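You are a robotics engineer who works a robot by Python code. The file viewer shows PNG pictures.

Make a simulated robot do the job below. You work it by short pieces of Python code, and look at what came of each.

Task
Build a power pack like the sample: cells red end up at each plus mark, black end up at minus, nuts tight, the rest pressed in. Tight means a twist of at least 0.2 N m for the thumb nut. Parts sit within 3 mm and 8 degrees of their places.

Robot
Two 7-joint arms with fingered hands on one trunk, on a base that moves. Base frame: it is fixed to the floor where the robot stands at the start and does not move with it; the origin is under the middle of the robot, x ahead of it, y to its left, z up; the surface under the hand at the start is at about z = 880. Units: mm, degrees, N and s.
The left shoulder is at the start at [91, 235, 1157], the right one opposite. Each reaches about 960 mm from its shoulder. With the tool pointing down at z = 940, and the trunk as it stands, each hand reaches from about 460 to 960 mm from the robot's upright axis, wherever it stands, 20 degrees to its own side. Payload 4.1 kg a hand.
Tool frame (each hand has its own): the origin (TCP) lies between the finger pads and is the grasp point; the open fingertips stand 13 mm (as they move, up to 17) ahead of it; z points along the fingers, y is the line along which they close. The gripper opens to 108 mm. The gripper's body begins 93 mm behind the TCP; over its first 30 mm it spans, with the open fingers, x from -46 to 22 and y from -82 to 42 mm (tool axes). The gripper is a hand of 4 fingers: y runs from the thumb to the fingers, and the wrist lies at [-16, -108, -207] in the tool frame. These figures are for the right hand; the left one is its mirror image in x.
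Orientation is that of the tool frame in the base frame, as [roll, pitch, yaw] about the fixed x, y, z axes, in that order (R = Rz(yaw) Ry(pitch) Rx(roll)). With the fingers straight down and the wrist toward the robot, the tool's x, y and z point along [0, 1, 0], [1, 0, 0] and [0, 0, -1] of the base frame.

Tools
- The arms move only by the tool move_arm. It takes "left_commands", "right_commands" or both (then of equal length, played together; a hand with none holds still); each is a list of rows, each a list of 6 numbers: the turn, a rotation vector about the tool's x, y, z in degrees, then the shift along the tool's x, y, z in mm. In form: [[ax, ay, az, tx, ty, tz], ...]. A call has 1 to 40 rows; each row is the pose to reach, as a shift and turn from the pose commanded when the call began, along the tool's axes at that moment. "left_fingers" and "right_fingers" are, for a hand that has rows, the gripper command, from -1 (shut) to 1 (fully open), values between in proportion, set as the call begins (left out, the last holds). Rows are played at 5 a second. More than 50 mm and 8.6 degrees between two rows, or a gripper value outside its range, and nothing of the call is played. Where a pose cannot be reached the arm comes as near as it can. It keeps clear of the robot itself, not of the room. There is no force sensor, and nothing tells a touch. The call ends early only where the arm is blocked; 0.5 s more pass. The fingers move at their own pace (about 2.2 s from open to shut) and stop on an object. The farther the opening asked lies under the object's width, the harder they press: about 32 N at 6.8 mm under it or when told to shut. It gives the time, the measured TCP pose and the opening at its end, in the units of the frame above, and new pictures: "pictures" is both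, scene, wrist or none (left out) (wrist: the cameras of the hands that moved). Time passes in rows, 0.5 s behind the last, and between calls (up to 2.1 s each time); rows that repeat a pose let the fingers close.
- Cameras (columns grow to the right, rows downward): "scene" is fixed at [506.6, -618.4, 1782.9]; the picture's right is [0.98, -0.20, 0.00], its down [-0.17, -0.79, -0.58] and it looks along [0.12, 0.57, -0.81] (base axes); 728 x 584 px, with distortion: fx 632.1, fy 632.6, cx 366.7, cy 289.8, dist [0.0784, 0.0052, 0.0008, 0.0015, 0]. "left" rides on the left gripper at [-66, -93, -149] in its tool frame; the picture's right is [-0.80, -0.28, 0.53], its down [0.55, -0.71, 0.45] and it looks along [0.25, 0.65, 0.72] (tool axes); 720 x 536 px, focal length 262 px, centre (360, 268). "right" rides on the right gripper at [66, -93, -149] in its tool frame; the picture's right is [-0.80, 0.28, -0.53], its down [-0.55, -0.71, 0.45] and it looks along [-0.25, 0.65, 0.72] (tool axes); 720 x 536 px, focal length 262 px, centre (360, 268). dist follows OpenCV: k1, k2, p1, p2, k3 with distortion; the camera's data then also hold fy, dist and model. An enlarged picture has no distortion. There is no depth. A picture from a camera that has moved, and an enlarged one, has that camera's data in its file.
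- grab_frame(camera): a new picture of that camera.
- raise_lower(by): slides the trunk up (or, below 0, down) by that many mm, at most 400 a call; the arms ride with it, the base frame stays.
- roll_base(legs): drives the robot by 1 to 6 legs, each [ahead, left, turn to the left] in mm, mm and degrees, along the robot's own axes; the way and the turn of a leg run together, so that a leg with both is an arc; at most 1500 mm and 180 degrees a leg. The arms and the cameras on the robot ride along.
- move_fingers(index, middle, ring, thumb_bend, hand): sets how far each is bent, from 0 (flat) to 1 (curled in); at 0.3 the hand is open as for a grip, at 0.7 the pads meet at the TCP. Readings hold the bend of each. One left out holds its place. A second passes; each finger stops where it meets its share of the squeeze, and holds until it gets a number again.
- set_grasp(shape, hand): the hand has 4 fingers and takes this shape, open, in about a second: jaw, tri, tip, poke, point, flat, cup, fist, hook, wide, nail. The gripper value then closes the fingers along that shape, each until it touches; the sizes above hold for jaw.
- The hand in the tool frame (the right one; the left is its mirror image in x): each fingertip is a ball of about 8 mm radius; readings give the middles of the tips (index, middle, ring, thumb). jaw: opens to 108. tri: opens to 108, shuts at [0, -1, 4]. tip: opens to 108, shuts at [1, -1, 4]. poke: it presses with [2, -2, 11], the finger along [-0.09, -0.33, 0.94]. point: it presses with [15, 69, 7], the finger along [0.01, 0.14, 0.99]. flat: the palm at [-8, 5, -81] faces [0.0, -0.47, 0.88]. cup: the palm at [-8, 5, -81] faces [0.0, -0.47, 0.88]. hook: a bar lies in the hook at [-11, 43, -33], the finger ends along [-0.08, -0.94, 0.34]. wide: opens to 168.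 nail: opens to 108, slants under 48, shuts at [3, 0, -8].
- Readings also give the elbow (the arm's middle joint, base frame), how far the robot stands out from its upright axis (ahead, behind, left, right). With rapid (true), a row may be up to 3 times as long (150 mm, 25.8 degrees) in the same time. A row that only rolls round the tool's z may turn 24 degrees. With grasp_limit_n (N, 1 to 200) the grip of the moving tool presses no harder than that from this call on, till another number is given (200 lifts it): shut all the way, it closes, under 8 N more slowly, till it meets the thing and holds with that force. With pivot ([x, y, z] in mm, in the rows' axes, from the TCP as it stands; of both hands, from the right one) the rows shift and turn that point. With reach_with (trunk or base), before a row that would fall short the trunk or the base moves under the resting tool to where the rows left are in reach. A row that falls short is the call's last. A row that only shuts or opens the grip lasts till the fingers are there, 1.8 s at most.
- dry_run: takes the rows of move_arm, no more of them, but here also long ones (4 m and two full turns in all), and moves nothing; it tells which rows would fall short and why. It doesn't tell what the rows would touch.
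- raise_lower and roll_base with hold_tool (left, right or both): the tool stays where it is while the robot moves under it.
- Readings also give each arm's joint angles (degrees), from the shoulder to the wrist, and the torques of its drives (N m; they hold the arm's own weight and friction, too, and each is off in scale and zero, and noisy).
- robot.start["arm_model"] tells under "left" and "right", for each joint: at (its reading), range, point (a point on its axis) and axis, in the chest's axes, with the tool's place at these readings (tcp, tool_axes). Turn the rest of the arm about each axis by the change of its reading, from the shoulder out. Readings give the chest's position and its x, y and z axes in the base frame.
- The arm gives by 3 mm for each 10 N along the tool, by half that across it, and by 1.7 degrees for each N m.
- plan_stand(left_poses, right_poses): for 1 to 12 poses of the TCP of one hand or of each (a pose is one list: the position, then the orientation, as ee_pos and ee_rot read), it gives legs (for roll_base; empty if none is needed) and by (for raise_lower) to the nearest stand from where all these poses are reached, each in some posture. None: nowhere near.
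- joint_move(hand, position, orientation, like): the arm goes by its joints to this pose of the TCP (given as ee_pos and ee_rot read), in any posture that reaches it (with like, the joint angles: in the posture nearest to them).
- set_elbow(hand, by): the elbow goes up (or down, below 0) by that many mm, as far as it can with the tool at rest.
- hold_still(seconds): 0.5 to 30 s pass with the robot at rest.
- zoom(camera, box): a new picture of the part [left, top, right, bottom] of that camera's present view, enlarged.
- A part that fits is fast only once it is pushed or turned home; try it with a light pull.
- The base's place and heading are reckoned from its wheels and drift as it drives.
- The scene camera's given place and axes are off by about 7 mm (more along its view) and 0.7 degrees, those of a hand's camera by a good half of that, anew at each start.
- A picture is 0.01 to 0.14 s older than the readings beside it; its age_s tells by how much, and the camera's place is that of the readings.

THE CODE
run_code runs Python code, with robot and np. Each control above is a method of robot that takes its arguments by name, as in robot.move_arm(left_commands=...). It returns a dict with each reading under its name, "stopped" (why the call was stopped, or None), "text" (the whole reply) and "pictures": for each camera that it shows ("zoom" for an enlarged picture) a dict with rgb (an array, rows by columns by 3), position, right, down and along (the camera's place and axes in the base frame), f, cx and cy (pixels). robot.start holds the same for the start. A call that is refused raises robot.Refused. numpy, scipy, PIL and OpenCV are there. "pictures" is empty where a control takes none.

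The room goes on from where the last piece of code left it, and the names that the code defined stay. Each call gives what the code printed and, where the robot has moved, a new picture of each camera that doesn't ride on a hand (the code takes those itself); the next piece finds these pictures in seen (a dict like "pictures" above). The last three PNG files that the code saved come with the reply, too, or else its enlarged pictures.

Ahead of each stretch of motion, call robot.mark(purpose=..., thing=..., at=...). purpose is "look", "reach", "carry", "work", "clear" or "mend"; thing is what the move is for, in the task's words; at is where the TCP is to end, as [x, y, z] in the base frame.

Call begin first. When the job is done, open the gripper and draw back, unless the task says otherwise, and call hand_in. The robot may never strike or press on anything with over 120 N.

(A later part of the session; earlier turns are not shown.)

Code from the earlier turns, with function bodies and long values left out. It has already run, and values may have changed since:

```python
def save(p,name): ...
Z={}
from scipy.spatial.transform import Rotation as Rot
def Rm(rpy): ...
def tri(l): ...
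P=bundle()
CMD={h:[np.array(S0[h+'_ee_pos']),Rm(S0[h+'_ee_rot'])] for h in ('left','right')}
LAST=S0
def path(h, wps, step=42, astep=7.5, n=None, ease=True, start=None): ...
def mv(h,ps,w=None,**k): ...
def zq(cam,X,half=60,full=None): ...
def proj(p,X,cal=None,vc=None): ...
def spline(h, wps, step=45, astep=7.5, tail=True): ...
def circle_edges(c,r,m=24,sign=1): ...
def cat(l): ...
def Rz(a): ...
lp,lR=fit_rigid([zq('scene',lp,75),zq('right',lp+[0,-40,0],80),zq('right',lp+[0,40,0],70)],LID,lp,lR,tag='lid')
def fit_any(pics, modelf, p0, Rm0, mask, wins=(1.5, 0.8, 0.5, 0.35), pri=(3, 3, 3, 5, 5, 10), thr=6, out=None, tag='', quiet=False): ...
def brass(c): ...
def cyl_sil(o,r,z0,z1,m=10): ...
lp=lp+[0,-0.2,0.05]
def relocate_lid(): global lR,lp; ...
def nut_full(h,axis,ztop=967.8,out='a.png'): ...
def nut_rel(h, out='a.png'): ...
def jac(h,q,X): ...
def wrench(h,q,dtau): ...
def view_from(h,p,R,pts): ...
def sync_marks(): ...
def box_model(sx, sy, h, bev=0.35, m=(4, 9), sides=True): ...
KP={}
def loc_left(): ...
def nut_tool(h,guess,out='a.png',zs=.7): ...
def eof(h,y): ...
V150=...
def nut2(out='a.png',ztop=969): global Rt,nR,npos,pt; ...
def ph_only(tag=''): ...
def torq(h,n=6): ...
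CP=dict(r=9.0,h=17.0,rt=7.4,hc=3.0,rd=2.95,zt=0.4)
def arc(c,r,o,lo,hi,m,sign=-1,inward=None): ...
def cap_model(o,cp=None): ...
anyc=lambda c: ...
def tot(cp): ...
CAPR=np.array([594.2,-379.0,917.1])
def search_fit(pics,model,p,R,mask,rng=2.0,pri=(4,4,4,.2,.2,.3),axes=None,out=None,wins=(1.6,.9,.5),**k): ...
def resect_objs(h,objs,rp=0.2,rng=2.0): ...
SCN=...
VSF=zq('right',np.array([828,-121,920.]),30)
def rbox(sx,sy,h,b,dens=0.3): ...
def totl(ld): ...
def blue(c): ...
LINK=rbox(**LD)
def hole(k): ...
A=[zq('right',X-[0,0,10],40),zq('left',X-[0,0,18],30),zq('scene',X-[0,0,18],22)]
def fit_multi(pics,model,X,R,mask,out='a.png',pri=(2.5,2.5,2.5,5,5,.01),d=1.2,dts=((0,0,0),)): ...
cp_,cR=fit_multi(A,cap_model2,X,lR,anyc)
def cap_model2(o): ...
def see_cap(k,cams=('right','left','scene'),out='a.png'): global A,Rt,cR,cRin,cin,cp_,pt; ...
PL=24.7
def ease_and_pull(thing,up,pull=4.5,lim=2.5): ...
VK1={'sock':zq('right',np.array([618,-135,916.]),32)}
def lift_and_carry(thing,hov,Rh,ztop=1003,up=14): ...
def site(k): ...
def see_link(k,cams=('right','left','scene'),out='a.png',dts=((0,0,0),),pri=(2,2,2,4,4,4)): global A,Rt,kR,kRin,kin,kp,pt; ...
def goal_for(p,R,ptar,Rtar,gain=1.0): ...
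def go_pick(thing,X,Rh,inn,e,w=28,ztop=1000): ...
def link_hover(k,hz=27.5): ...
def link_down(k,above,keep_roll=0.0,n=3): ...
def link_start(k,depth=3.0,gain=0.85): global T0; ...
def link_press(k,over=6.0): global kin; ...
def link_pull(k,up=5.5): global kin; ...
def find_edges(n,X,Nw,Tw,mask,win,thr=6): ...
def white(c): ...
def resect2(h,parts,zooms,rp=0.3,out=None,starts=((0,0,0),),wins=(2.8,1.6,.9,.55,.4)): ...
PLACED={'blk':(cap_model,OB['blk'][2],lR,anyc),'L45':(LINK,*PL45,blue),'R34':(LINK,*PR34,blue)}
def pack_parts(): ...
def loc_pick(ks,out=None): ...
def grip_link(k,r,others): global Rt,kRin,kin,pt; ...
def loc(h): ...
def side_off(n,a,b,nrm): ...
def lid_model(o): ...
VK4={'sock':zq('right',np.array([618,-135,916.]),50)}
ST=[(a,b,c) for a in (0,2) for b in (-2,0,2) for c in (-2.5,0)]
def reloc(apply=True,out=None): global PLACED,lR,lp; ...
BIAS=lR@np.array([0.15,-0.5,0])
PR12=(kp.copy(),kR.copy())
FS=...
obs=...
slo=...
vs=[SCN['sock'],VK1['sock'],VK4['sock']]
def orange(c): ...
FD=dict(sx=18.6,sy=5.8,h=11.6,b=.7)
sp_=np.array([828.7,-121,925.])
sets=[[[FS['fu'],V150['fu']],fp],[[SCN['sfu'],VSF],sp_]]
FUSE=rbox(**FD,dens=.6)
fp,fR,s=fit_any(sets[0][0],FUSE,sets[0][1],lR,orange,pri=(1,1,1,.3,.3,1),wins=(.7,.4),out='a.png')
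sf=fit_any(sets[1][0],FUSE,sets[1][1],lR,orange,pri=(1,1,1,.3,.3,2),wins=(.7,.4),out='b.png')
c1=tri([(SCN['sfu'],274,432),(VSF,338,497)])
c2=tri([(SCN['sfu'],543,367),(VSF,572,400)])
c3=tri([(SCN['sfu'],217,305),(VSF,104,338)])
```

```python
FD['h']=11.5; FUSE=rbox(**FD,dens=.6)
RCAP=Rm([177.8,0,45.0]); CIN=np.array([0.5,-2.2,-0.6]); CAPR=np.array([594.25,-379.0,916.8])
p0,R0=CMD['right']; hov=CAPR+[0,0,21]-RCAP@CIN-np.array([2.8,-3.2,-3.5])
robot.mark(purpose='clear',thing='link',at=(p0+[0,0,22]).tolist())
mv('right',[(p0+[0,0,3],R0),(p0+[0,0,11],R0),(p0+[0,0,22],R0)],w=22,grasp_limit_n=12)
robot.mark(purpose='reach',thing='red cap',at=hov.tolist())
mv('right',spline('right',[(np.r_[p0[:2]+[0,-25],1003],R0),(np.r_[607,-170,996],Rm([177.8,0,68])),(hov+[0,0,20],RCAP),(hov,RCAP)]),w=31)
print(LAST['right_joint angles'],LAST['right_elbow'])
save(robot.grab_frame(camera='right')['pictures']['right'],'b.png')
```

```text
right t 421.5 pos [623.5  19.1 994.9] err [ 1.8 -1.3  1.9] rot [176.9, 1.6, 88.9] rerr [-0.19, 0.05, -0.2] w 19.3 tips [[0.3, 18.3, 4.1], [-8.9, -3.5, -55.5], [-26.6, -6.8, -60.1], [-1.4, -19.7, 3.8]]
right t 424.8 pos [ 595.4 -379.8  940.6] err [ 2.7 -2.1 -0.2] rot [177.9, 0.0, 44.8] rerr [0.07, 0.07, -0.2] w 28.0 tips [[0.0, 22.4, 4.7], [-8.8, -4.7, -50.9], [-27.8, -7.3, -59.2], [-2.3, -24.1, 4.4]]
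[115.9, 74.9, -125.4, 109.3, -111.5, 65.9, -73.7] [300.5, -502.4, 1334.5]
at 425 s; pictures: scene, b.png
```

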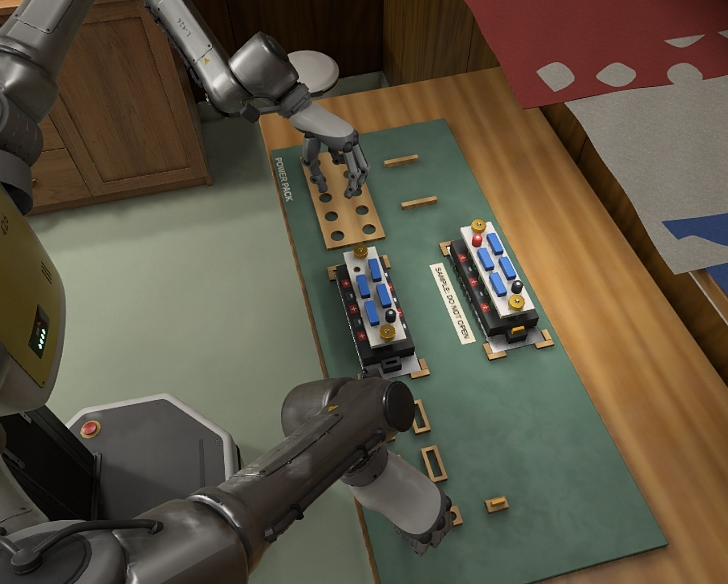

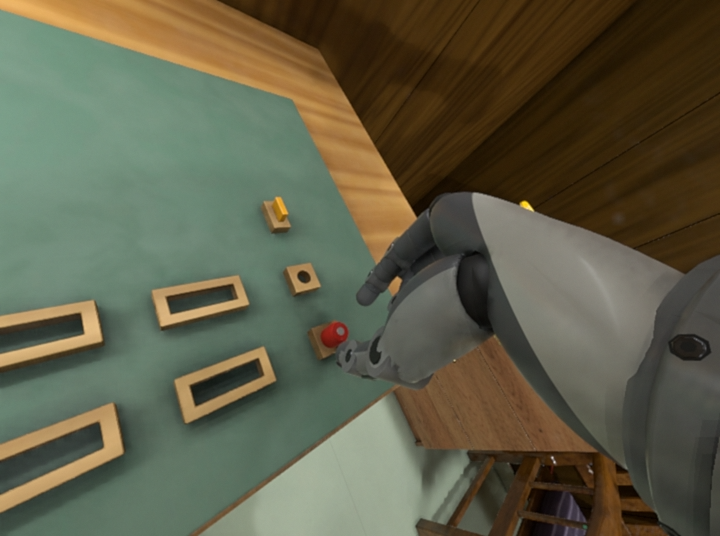

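```python
def wood(c): return (c[...,0]>1.12*c[...,1])&(c[...,1]>1.12*c[...,2])
def block_model(sx,sy,h=8,b=.5):
    f=rbox(sx,sy,h,b,dens=.4); return f
BL={}
for k in ('k4','k2'):
    n=zq('scene',KP[k][0]-[0,0,14],30); c=KP[k][0]-[0,0,12.3]; best=None
    for sx in (24,25,26,27):
        for sy in (51,52,53,54):
            m=block_model(sx,sy); q=fit_any([n],m,c,lR,wood,pri=(1.5,1.5,.02,.02,.02,1),wins=(1.2,.7,.4),quiet=True); sc=q[2]/len(m(np.array([100,100,100.]))[0])
            if best is None or sc>best[0]: best=(sc,sx,sy,q)
    print(k,best[:3],best[3][0],c); BL[k]=(block_model(best[1],best[2]),best[3][0],best[3][1],wood)
    fit_any([n],*BL[k],pri=(1.5,1.5,.02,.02,.02,1),wins=(.4,),out='a.png')
reloc()
```

```text
k4 (0.6675525322500864, 24, 51) [ 644.3 -300.   899.1] [ 644.8 -300.1  899.1]
 fit [644.32, -299.99, 899.1] [0.42, 0.16, 3.5] edges [63] med 0.044 score 50
k2 (0.4978688706662764, 24, 52) [ 639.3 -225.4  900.7] [ 639.4 -224.9  900.7]
 fit [639.34, -225.43, 900.68] [0.42, 0.16, 3.31] edges [50] med 0.056 score 37
lid shift [0.15, 0.13, 0.0] -0.06 score 90
at 425 s; pictures: a.png
```

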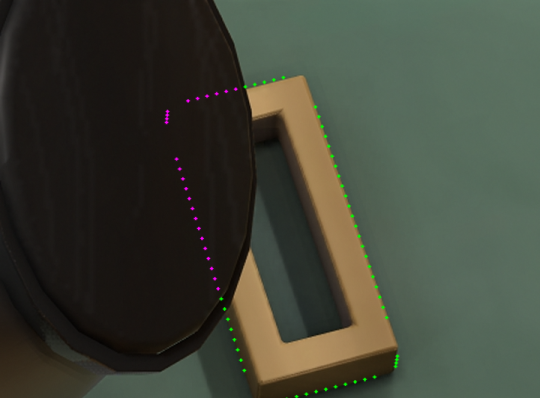

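```python
BM=block_model(24,51.2)
BP={'k4':np.array([644.25,-300.15,899.6]),'k2':np.array([639.5,-225.3,900.3])}
BP['k3']=BP['k4']-55*lR[:,0]; BP['k1']=BP['k2']-55*lR[:,0]
def loc_small(extra,zs,out=None):
    parts=[(BM,p,lR,wood) for p in BP.values()]+extra
    return resect2('right',parts,[(BP['k3']-[0,0,3],70),(BP['k4']-[0,0,3],65)]+zs,rp=.25,starts=ST,out=out)
ex=[(cap_model,CAPR,lR,anyc),(FUSE,fp,lR,orange)]
pt,Rt=loc_small(ex,[(CAPR-[0,0,6],30),(fp-[0,0,5],25)])
n=zq('right',CAPR-[0,0,6],30); r=fit_any([n],cap_model,CAPR,lR,anyc,pri=(1.5,1.5,.4,1,1,.01),wins=(1.2,.7,.4),out='a.png'); print('cap in tool',Rt.T@(r[0]-pt))
VR={'fu':zq('right',fp-[0,0,5],22)}; save(Z[VR['fu']],'b.png')
```

```text
right tcp [ 595.3 -384.   938.9] [178.14, 0.67, 44.78] arm [ 2.7 -6.3 -1.9] score 188 of 268 med 0.075
 fit [594.2, -378.91, 917.0] [1.06, 0.34, 3.39] edges [74] med 0.044 score 61
cap in tool [ 3.  -5.1 21.7]
at 425 s; pictures: a.png, b.png
```

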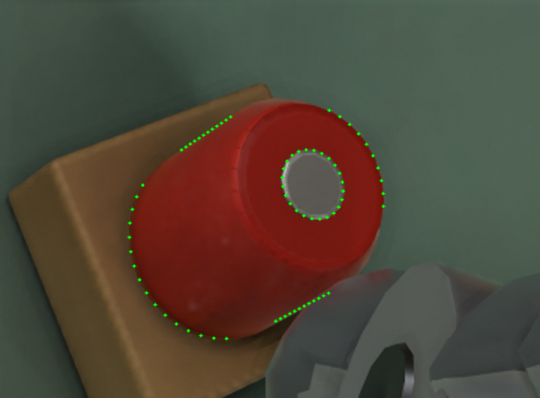

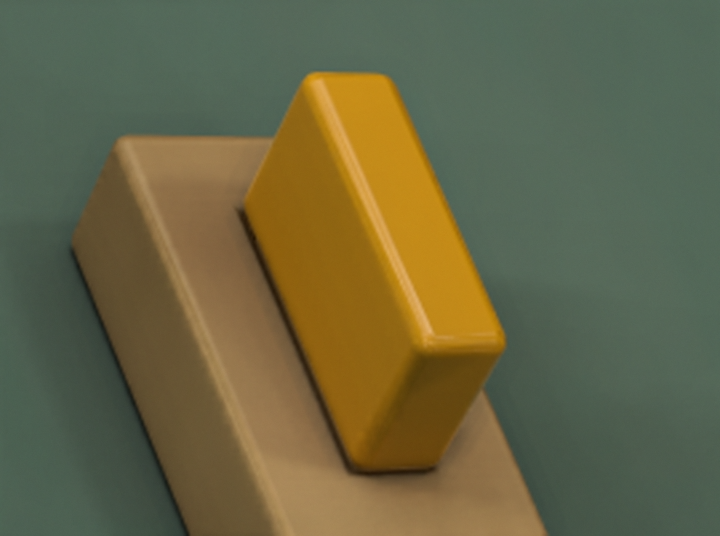

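```python
CAPR=r[0].copy(); CAPR[2]=916.9; ex=[(cap_model,CAPR,lR,anyc),(FUSE,fp,lR,orange)]
p0,R0=CMD['right']; d=Rt@(Rt.T@(CAPR-pt)-CIN); g=(p0+d,R0)
robot.mark(purpose='reach',thing='red cap',at=g[0].tolist())
mv('right',path('right',[(p0+d*[1,1,.35],R0),g],n=3))
pt,Rt=loc_small(ex,[(CAPR-[0,0,6],30),(fp-[0,0,5],25)])
n=zq('right',CAPR-[0,0,6],40); r=fit_any([n],cap_model,CAPR,lR,anyc,pri=(1.5,1.5,.4,1,1,.01),wins=(1.2,.7,.4),out='a.png'); print('cap in tool',Rt.T@(r[0]-pt))
```

```text
right t 425.8 pos [ 594.  -374.   918.5] err [1.3 0.6 0.2] rot [177.9, 0.0, 44.8] rerr [0.07, 0.07, -0.2] w 28.0 tips [[0.0, 22.4, 4.7], [-8.8, -4.7, -50.9], [-27.8, -7.3, -59.2], [-2.3, -24.1, 4.4]]
right tcp [ 594.7 -378.5  915.4] [178.11, 0.63, 44.78] arm [ 2.  -4.  -2.9] score 191 of 262 med 0.066
 fit [594.1, -378.62, 917.27] [0.76, 0.42, 3.39] edges [74] med 0.044 score 65
cap in tool [-0.5 -0.3 -1.9]
at 426 s; pictures: scene, a.png
```

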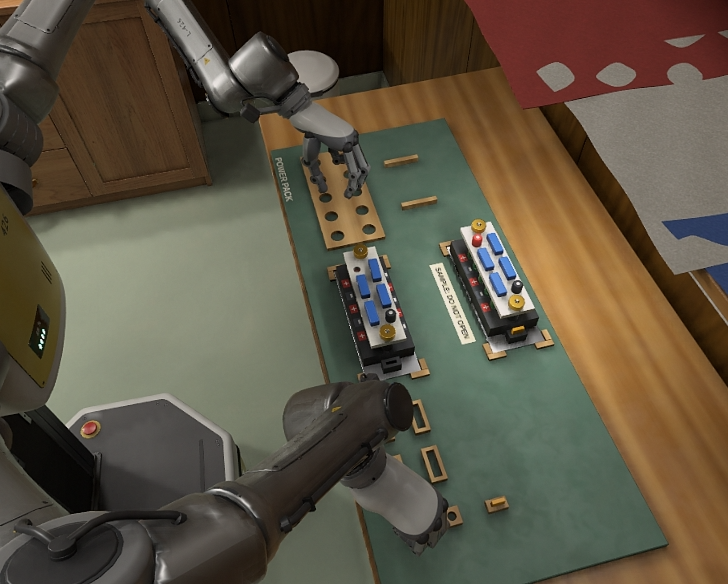

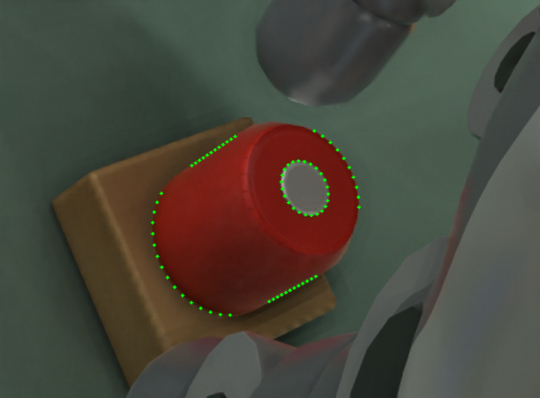

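```python
p0,R0=CMD['right']; g=(p0+Rt@np.array([-0.8,1.6,-0.8]),R0)
robot.mark(purpose='reach',thing='red cap',at=g[0].tolist())
mv('right',[g]*4,w=0,grasp_limit_n=10)
pt,Rt=loc_small(ex[1:],[(fp-[0,0,5],25)])
n=zq('right',CAPR-[0,0,6],40); r=search_fit([n],cap_model,CAPR,lR,anyc,rng=1,pri=(1.5,1.5,.4,3,3,.01),out='a.png'); print(r[0],Rot.from_matrix(r[1]).as_euler('xyz',degrees=True),'cap in tool',Rt.T@(r[0]-pt))
```

```text
right t 427.0 pos [ 594.5 -375.6  919. ] err [ 1.2  0.6 -0.1] rot [177.9, 0.0, 44.8] rerr [0.07, 0.07, -0.2] w 12.6 tips [[0.6, 12.9, 4.0], [-8.7, -2.3, -54.0], [-27.8, -7.5, -63.3], [-0.4, -14.0, 3.0]]
right tcp [ 595.1 -379.   915.2] [177.79, 0.37, 44.49] arm [ 1.8 -2.7 -3.9] score 113 of 162 med 0.074
[ 593.3 -378.2  916.9] [ 0.7 -1.   3.4] cap in tool [-0.8 -1.8 -1.8]
at 427 s; pictures: scene, a.png
```

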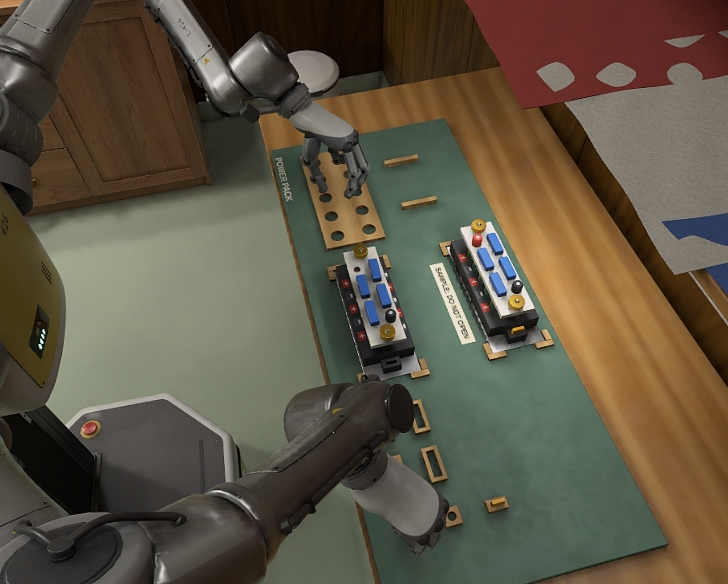

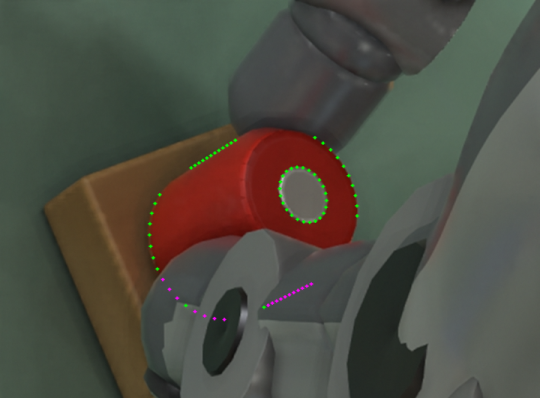

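```python
cin=np.array([-0.5,-1.9,-1.7]); cRin=Rt.T@lR
eL=np.array([2.5,-4.0,-1.0]); hov=hole('L1')+BIAS+[0,0,33]-RCAP@cin-eL
lift_and_carry('red cap',hov,RCAP,ztop=1006)
print(LAST['right_joint angles'],LAST['right_elbow'])
def redm(c): return np.ones(c.shape[:-1],bool)
see_cap('L1')
save(robot.grab_frame(camera='right')['pictures']['right'],'b.png'); save(robot.grab_frame(camera='left')['pictures']['left'],'c.png')
```

```text
right t 431.4 pos [596.3  28.3 987.8] err [ 2.1 -1.   1.7] rot [177.7, 0.1, 44.7] rerr [-0.14, 0.0, -0.3] w 12.1 tips [[0.6, 12.9, 4.0], [-9.2, -2.1, -62.7], [-27.3, -5.3, -71.5], [-0.4, -14.0, 3.0]]
[120.9, 23.5, -107.1, 84.9, -87.2, 84.9, -55.5] [422.1, -182.6, 1348.8]
right tcp [595.8  24.3 986.3] [178.15, 0.65, 44.89] arm [ 1.6 -5.   0.3] score 123 of 168 med 0.083
left tcp [590.4 189.2 985. ] [173.7, 13.46, 64.41] arm [ 0.4 -0.8  0. ] score 136 of 169 med 0.051
 fit [594.07, 25.45, 989.03] [0.62, -0.28, 3.78] edges [49, 31, 18] med 0.075 score 66
in tool [-0.5 -1.9 -2.8] pin end - hole [-0.7 -1.  10.6] top - hole [-0.9 -1.1 35.4]
at 431 s; pictures: scene, a.png, b.png, c.png
```

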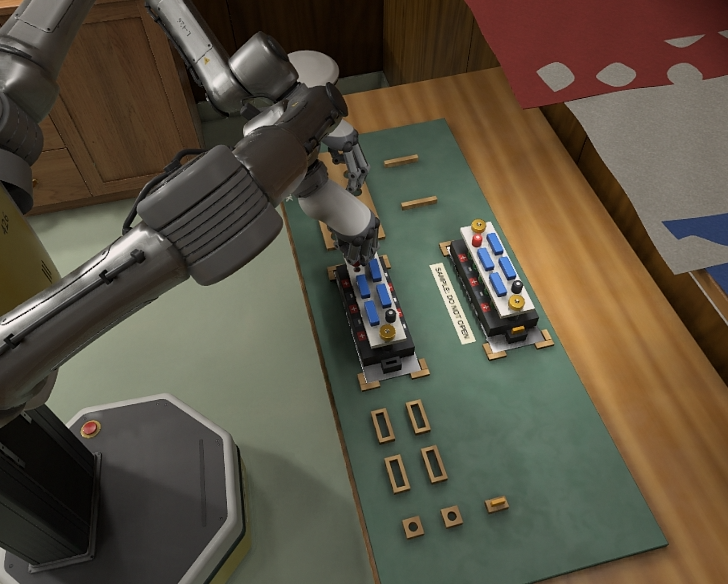

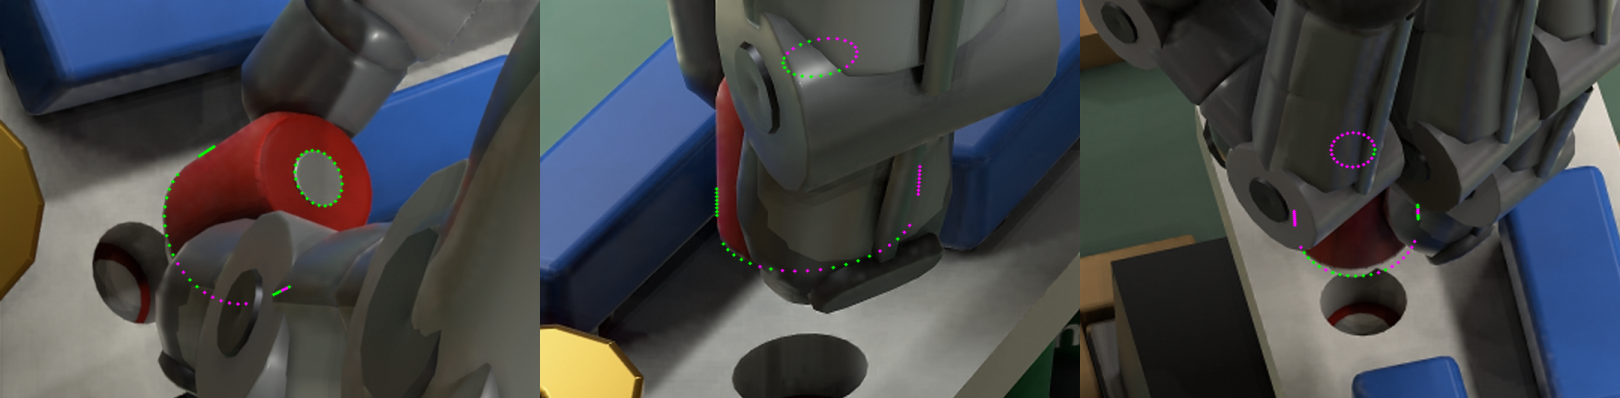

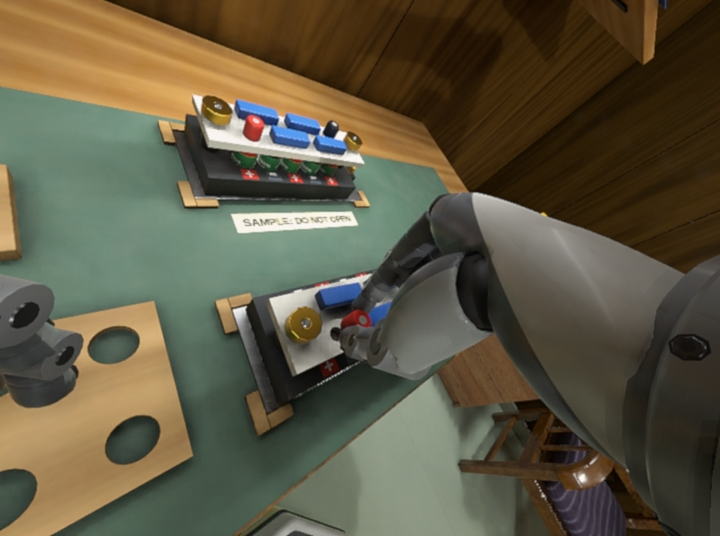

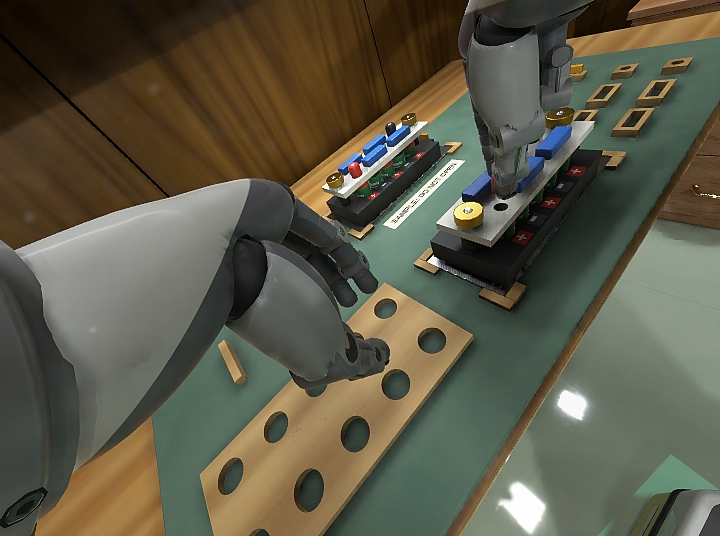

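```python
def redm(c): return (c[...,0]>1.7*c[...,1]+3)&(c[...,0]>1.7*c[...,2]+3)
redm.outer=lambda c:~((c[...,0]>2.1*c[...,1]+6)&(c[...,0]>2.1*c[...,2]+6))
def cap_model3(o):
    c=CP
    E=[cyl_sil(o,c['r'],-c['h']+0.7,-4,m=14),circle_edges([0,0,0],c['rd'],24,1),arc([0,0,-c['h']],c['r']-.15,o,-75,75,26)]
    if o[2]>0.9*np.linalg.norm(o[:2]): E.append(arc([0,0,-c['hc']],c['r']-.1,o,105,255,14) if o[2]>1.9*np.linalg.norm(o[:2]) else arc([0,0,-c['zt']],c['rt'],o,150,210,8))
    return cat(E)
def see_red(out='a.png'):
    global pt,Rt,cp_,cR,A,cin,cRin
    pt,Rt=loc('right'); loc('left'); X=pt+Rt@cin
    A=[n for n in (zq(c,X-[0,0,{'right':8,'left':15,'scene':14}[c]],{'right':40,'left':32,'scene':20}[c]) for c in ('right','left','scene')) if n]
    cp_,cR=fit_multi(A,cap_model3,X,Rt@cRin,redm,out=out,dts=((0,0,0),(2,0,0),(-2,0,0),(0,2,0),(0,-2,0)),pri=(2,2,2,4,4,.01)); cin=Rt.T@(cp_-pt); cRin=Rt.T@cR
    print('in tool',cin,'pin end - hole',lR.T@(cp_-PL*cR[:,2]-hole('L1')),'top - hole',lR.T@(cp_-hole('L1')))
see_red(); save(Z[A[2]],'b.png')
```

```text
right tcp [595.8  24.3 986.3] [178.17, 0.65, 44.89] arm [ 1.6 -5.   0.3] score 122 of 170 med 0.081
left tcp [590.3 189.2 985.1] [173.72, 13.46, 64.42] arm [ 0.3 -0.8  0.1] score 138 of 171 med 0.05
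 fit [594.0, 26.04, 989.7] [0.96, 0.8, 3.78] edges [58, 20, 19] med 0.074 score 75
in tool [-0.1 -2.4 -3.5] pin end - hole [-1.2 -0.3 11.3] top - hole [-0.9 -0.5 36. ]
at 431 s; pictures: a.png, b.png
```

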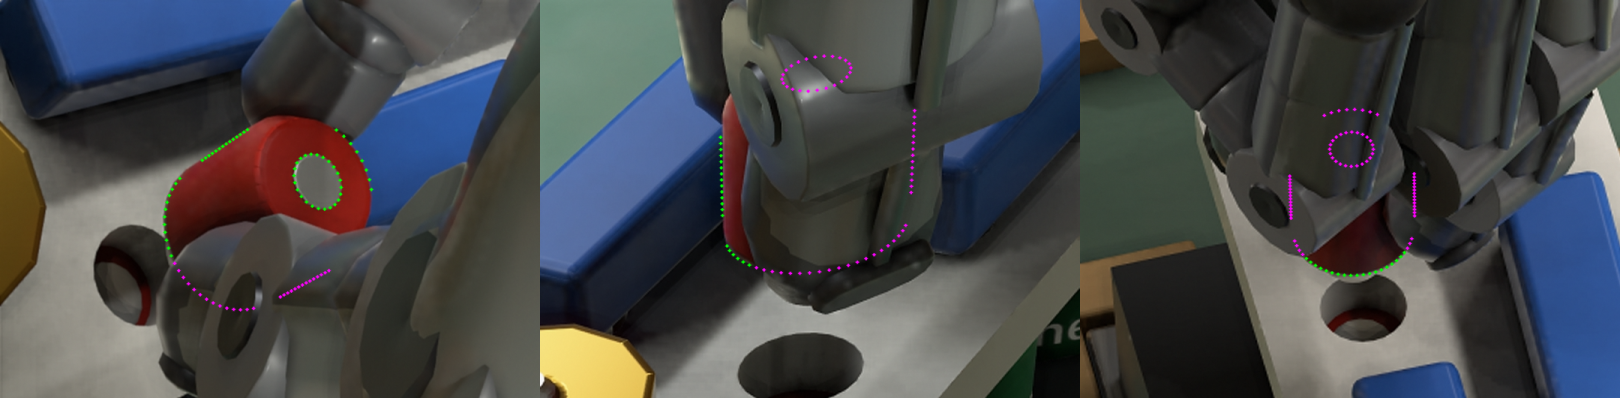

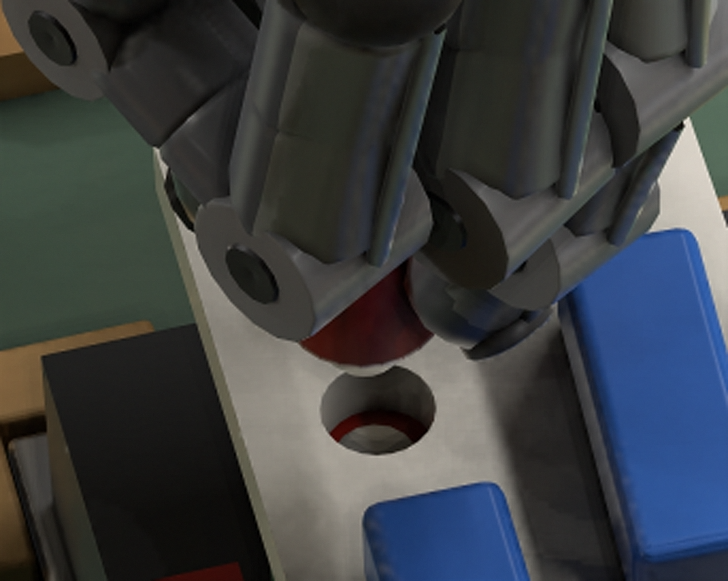

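```python
p0,R0=CMD['right']; d=hole('L1')+BIAS*.7+2.2*lR[:,2]-(cp_-PL*cR[:,2])
robot.mark(purpose='carry',thing='red cap',at=(p0+d).tolist())
mv('right',path('right',[(p0+d,R0)],n=2))
see_red(); save(Z[A[2]],'b.png')
```

```text
right t 432.5 pos [597.4  29.2 977.7] err [ 1.9 -0.2  0.7] rot [177.9, 0.1, 45.0] rerr [-0.0, 0.14, -0.0] w 12.6 tips [[0.6, 12.9, 4.0], [-9.2, -2.1, -62.7], [-27.3, -5.3, -71.5], [-0.4, -14.0, 3.0]]
right tcp [596.8  24.1 976.7] [178.03, 0.81, 44.83] arm [ 1.3 -5.3 -0.2] score 105 of 147 med 0.069
left tcp [590.1 189.4 985.6] [173.83, 13.41, 64.48] arm [ 0.1 -0.6  0.6] score 124 of 155 med 0.044
 fit [595.07, 25.83, 980.19] [0.61, 0.72, 3.72] edges [58, 19, 10] med 0.056 score 73
in tool [-0.1 -2.3 -3.6] pin end - hole [-0.1 -0.8  1.8] top - hole [ 0.1 -0.8 26.5]
at 432 s; pictures: scene, a.png, b.png
```

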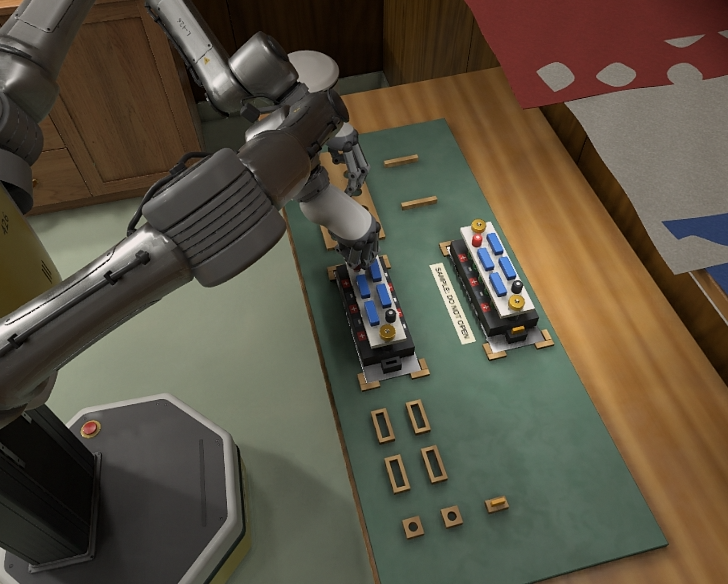

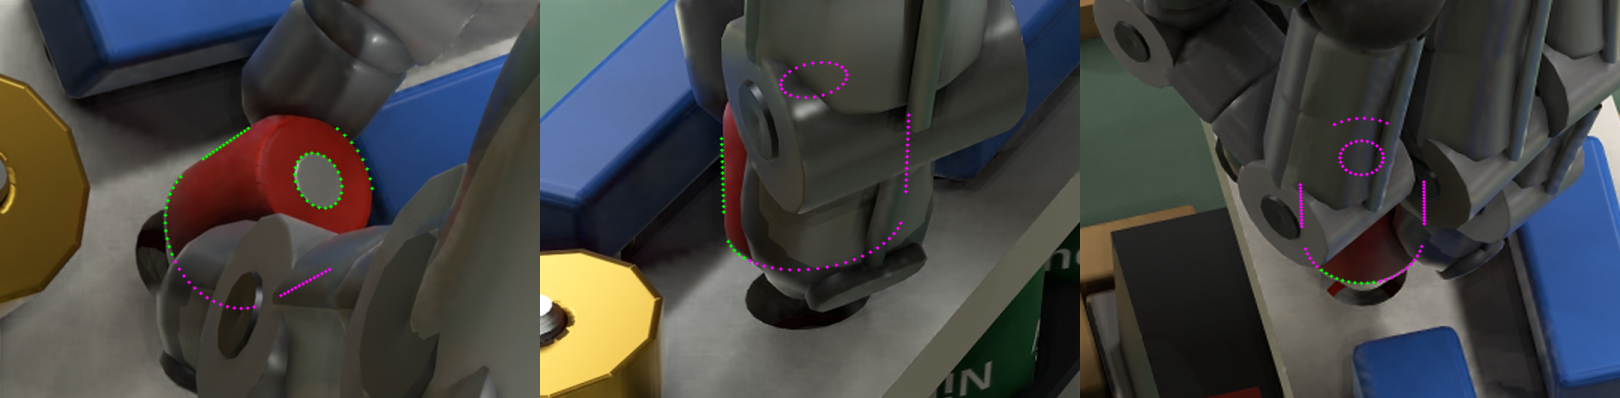

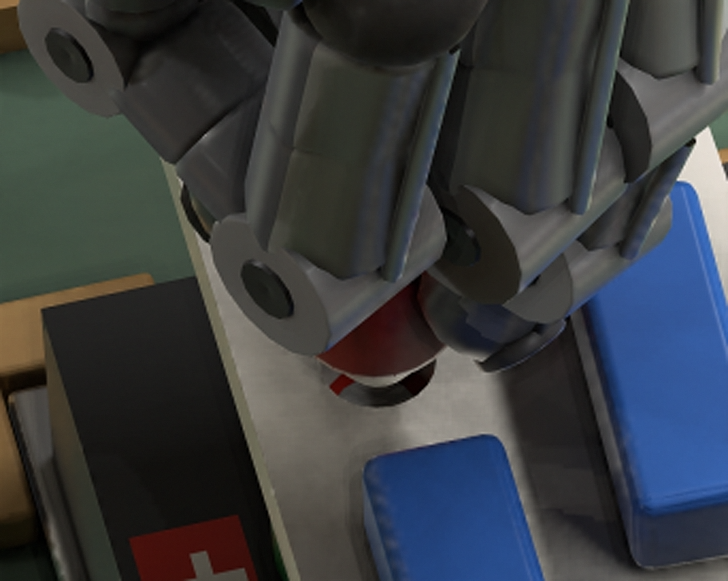

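```python
p0,R0=CMD['right']; d=hole('L1')+BIAS*.7-3.2*lR[:,2]-(cp_-PL*cR[:,2]); d[:2]*=.8
robot.mark(purpose='carry',thing='red cap',at=(p0+d).tolist())
mv('right',[(p0+d*[1,1,.3],R0),(p0+d*[1,1,.65],R0),(p0+d,R0)])
see_red(); save(Z[A[2]],'b.png'); T0=np.array(LAST['right_joint torques'])
```

```text
right t 433.6 pos [597.5  30.2 974.7] err [1.8 0.4 2.7] rot [177.8, 0.1, 44.8] rerr [-0.07, 0.07, -0.2] w 12.7 tips [[0.6, 12.9, 4.0], [-9.2, -2.1, -62.7], [-27.3, -5.3, -71.5], [-0.4, -14.0, 3.0]]
right tcp [597.8  24.7 973.1] [178.28, 0.21, 44.96] arm [ 2.1 -5.1  1.2] score 93 of 132 med 0.064
left tcp [590.1 189.4 985.5] [173.84, 13.44, 64.5] arm [ 0.1 -0.6  0.5] score 113 of 145 med 0.049
 fit [595.83, 26.43, 976.41] [0.52, -0.09, 3.84] edges [58, 19, 8] med 0.038 score 75
in tool [-0.1 -2.5 -3.4] pin end - hole [ 1.  -0.3 -2. ] top - hole [ 0.9 -0.3 22.7]
at 434 s; pictures: scene, a.png, b.png
```

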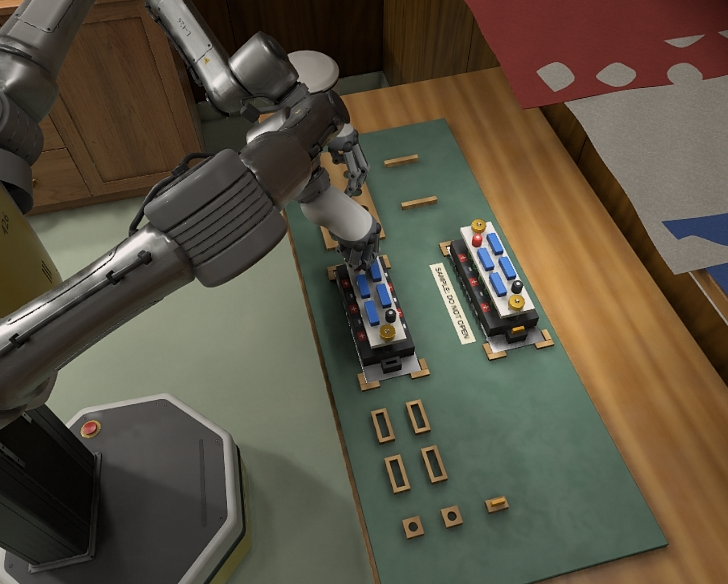

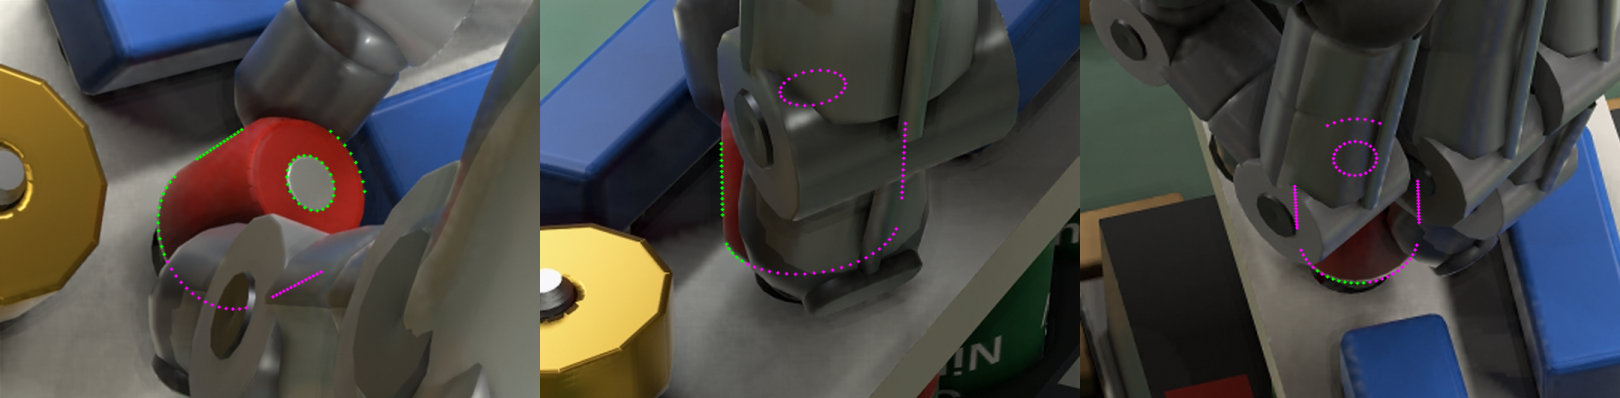

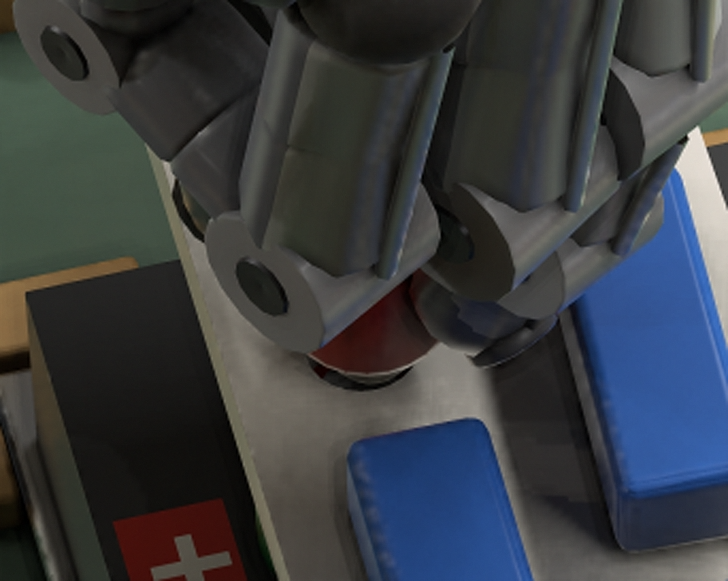

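```python
p0,R0=CMD['right']; d=lR@np.array([-0.7,-0.1,-(22.7-17.9+5.0)])
robot.mark(purpose='work',thing='red cap',at=(p0+d).tolist())
mv('right',[(p0+d*[min(1,3*f),min(1,3*f),f],R0) for f in (.15,.4,.6,.8,1)],w=0,grasp_limit_n=22)
cin=cin+[0,0,-.7]
see_red(); wrench('right',LAST['right_joint angles'],np.array(LAST['right_joint torques'])-T0); save(Z[A[2]],'b.png')
```

```text
right t 435.1 pos [597.   29.  968.4] err [ 2.1 -0.7  6.2] rot [177.7, -0.1, 44.8] rerr [-0.0, -0.14, -0.2] w 11.5 tips [[0.9, 12.1, 3.7], [-9.2, -2.1, -62.7], [-27.3, -5.3, -71.5], [-0.2, -13.0, 3.4]]
right tcp [597.2  24.4 966.1] [178.28, -0.47, 45.07] arm [ 2.3 -5.3  4. ] score 72 of 126 med 0.1
left tcp [589.5 189.2 985.7] [173.81, 13.43, 64.46] arm [-0.5 -0.8  0.7] score 92 of 113 med 0.05
 fit [595.08, 26.4, 971.28] [0.46, 0.43, 3.94] edges [55, 12, 13] med 0.057 score 68
in tool [-0.1 -2.8 -5.3] pin end - hole [ 0.1 -0.3 -7.1] top - hole [ 0.2 -0.3 17.6]
hand exerts F [  1.7   1.1 -11.1] T [-0.03, -0.01, 0.04] +- 0.1 res [0.23, 0.8, -0.15, 0.51, 0.02, -0.04, 0.0]
at 435 s; pictures: scene, a.png, b.png
```

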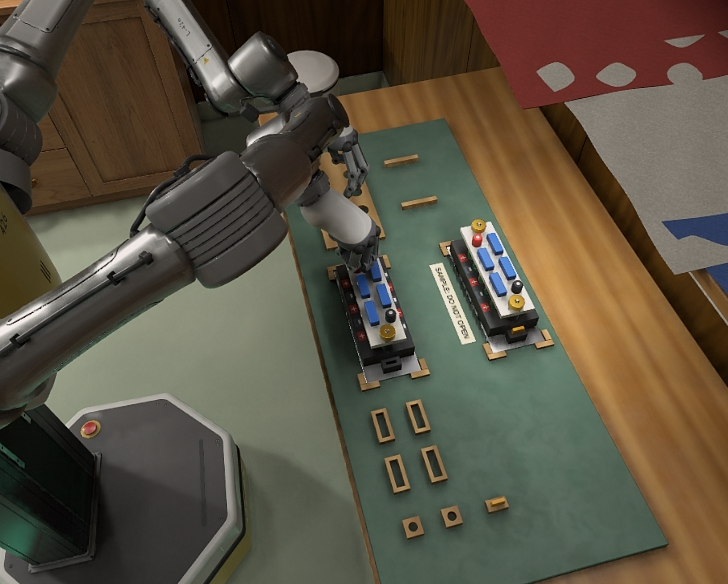

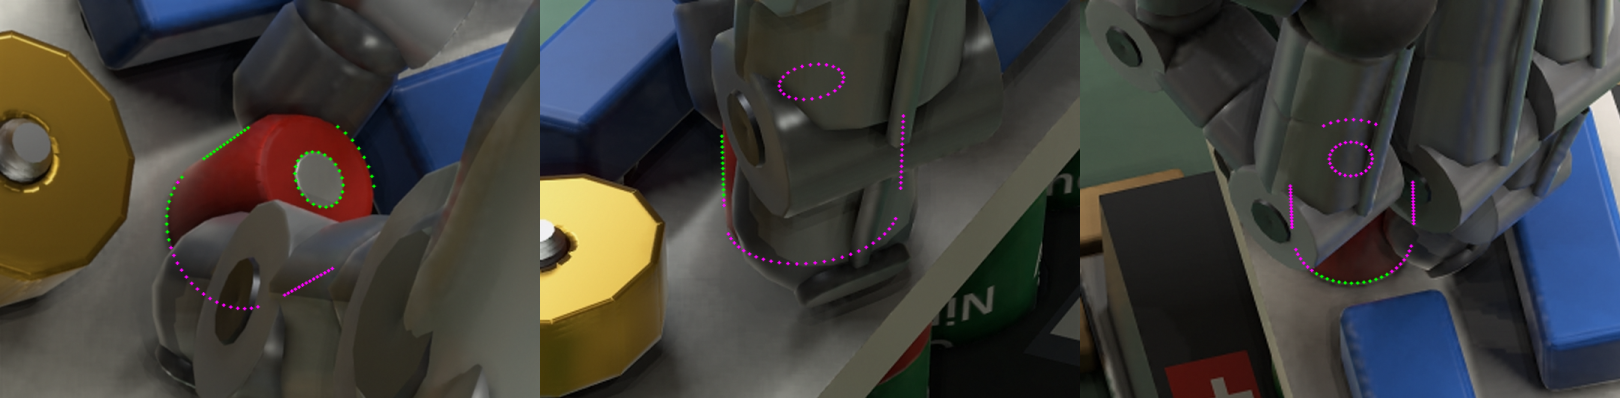

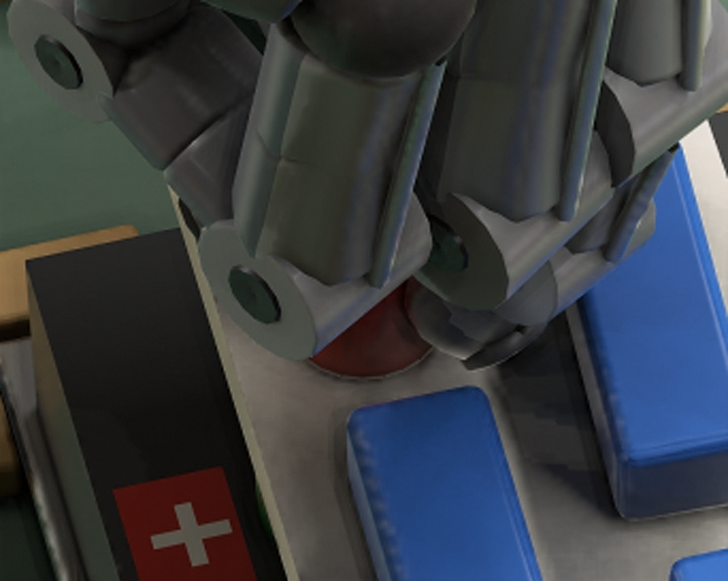

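```python
ease_and_pull('red cap',4.5,pull=5.0)
cin=cin+[0,0,3.5]
see_red(); wrench('right',LAST['right_joint angles'],np.array(LAST['right_joint torques'])-T0)
```

```text
right t 436.0 pos [597.   28.7 968.8] err [ 2.1 -1.   2.1] rot [177.8, 0.0, 44.8] rerr [0.0, 0.0, -0.2] w 11.5 tips [[0.9, 12.1, 3.7], [-9.2, -2.1, -62.7], [-27.3, -5.3, -71.5], [-0.2, -13.0, 3.4]]
right t 437.5 pos [596.8  28.7 970.9] err [ 1.8 -0.9 -0.8] rot [177.8, 0.0, 44.8] rerr [0.0, 0.0, -0.2] w 9.7 tips [[1.2, 14.1, 5.4], [-10.6, -2.9, -59.2], [-26.2, -5.9, -67.1], [-0.3, -14.8, 4.5]]
right tcp [597.3  24.5 968.2] [178.27, -0.1, 45.07] arm [ 2.4 -5.2 -3.4] score 80 of 145 med 0.093
left tcp [590.5 189.2 984.9] [173.62, 13.5, 64.35] arm [ 0.5 -0.8 -0.1] score 88 of 117 med 0.056
 fit [595.05, 26.36, 971.38] [0.29, 0.53, 3.94] edges [57, 15, 9] med 0.046 score 71
in tool [-0.3 -2.8 -3.2] pin end - hole [ 0.  -0.5 -7. ] top - hole [ 0.2 -0.4 17.7]
hand exerts F [-0.2  0.3  0.4] T [-0.01, -0.01, -0.0] +- 0.1 res [-0.18, 0.22, 0.05, -0.22, 0.01, -0.0, -0.0]
at 437 s; pictures: scene, a.png
```

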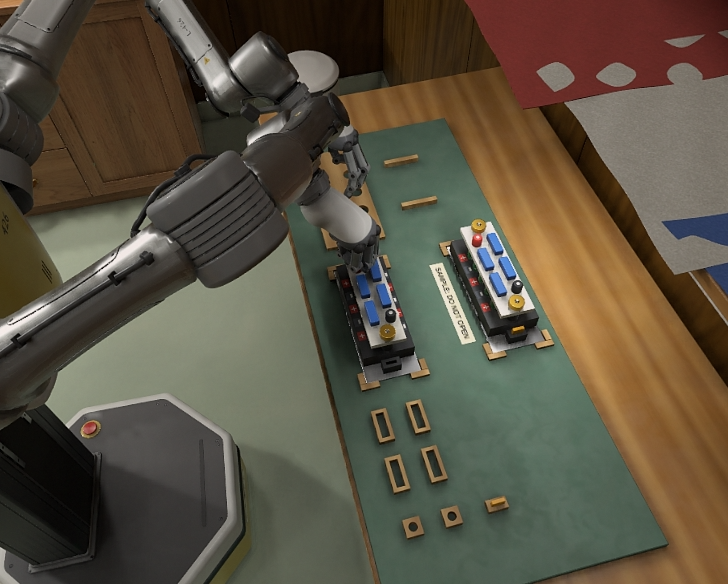

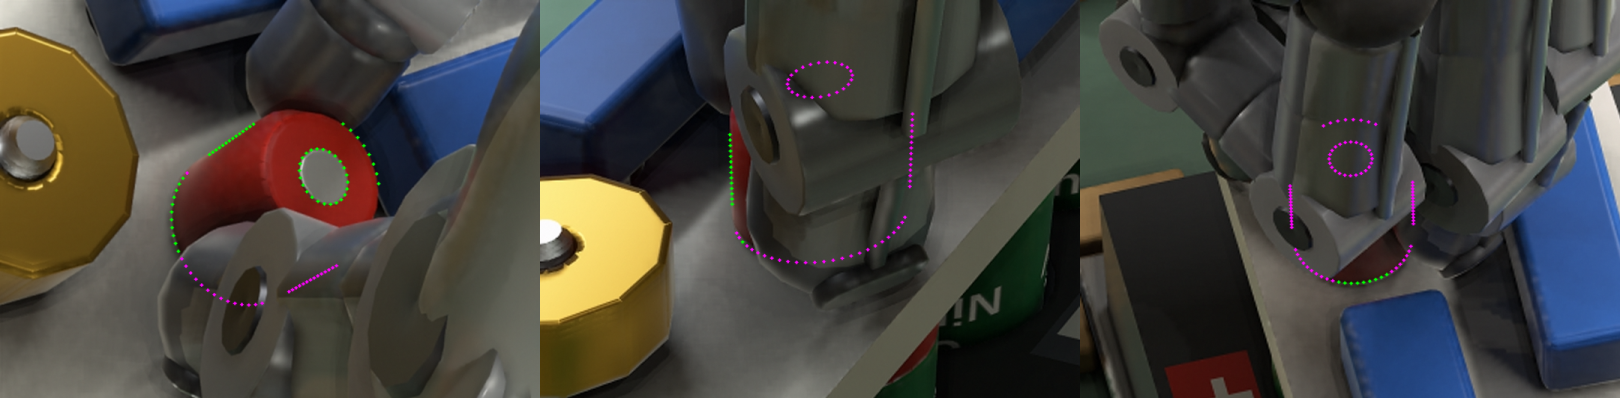

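```python
p0,R0=CMD['right']; robot.mark(purpose='work',thing='red cap',at=(p0+[0,0,4]).tolist())
mv('right',[(p0+lR[:,2]*4*f,R0) for f in (.5,1)])
cin=cin+[0,0,3.5]
see_red(); wrench('right',LAST['right_joint angles'],np.array(LAST['right_joint torques'])-T0)
```

```text
right t 438.4 pos [597.2  29.2 976.3] err [ 2.2 -0.4  0.6] rot [177.8, -0.1, 44.8] rerr [0.07, -0.07, -0.2] w 12.6 tips [[1.3, 13.0, 3.7], [-9.1, -3.2, -57.9], [-26.7, -5.9, -65.5], [-0.3, -13.5, 3.3]]
right tcp [596.6  24.1 974.9] [178.14, 0.51, 44.85] arm [ 1.6 -5.5 -0.8] score 108 of 152 med 0.066
left tcp [590.  189.6 985.9] [173.89, 13.44, 64.52] arm [-0.  -0.4  0.9] score 104 of 135 med 0.057
 fit [595.09, 26.34, 971.66] [-0.71, 0.32, 3.73] edges [49, 25, 21] med 0.033 score 85
in tool [ 0.6 -2.8  3.1] pin end - hole [ 0.1 -0.9 -6.7] top - hole [ 0.2 -0.4 18. ]
hand exerts F [-1.1 -0.3 -0. ] T [-0.04, -0.01, 0.03] +- 0.1 res [0.17, 0.93, -0.14, 0.52, 0.02, -0.04, -0.0]
at 438 s; pictures: scene, a.png
```

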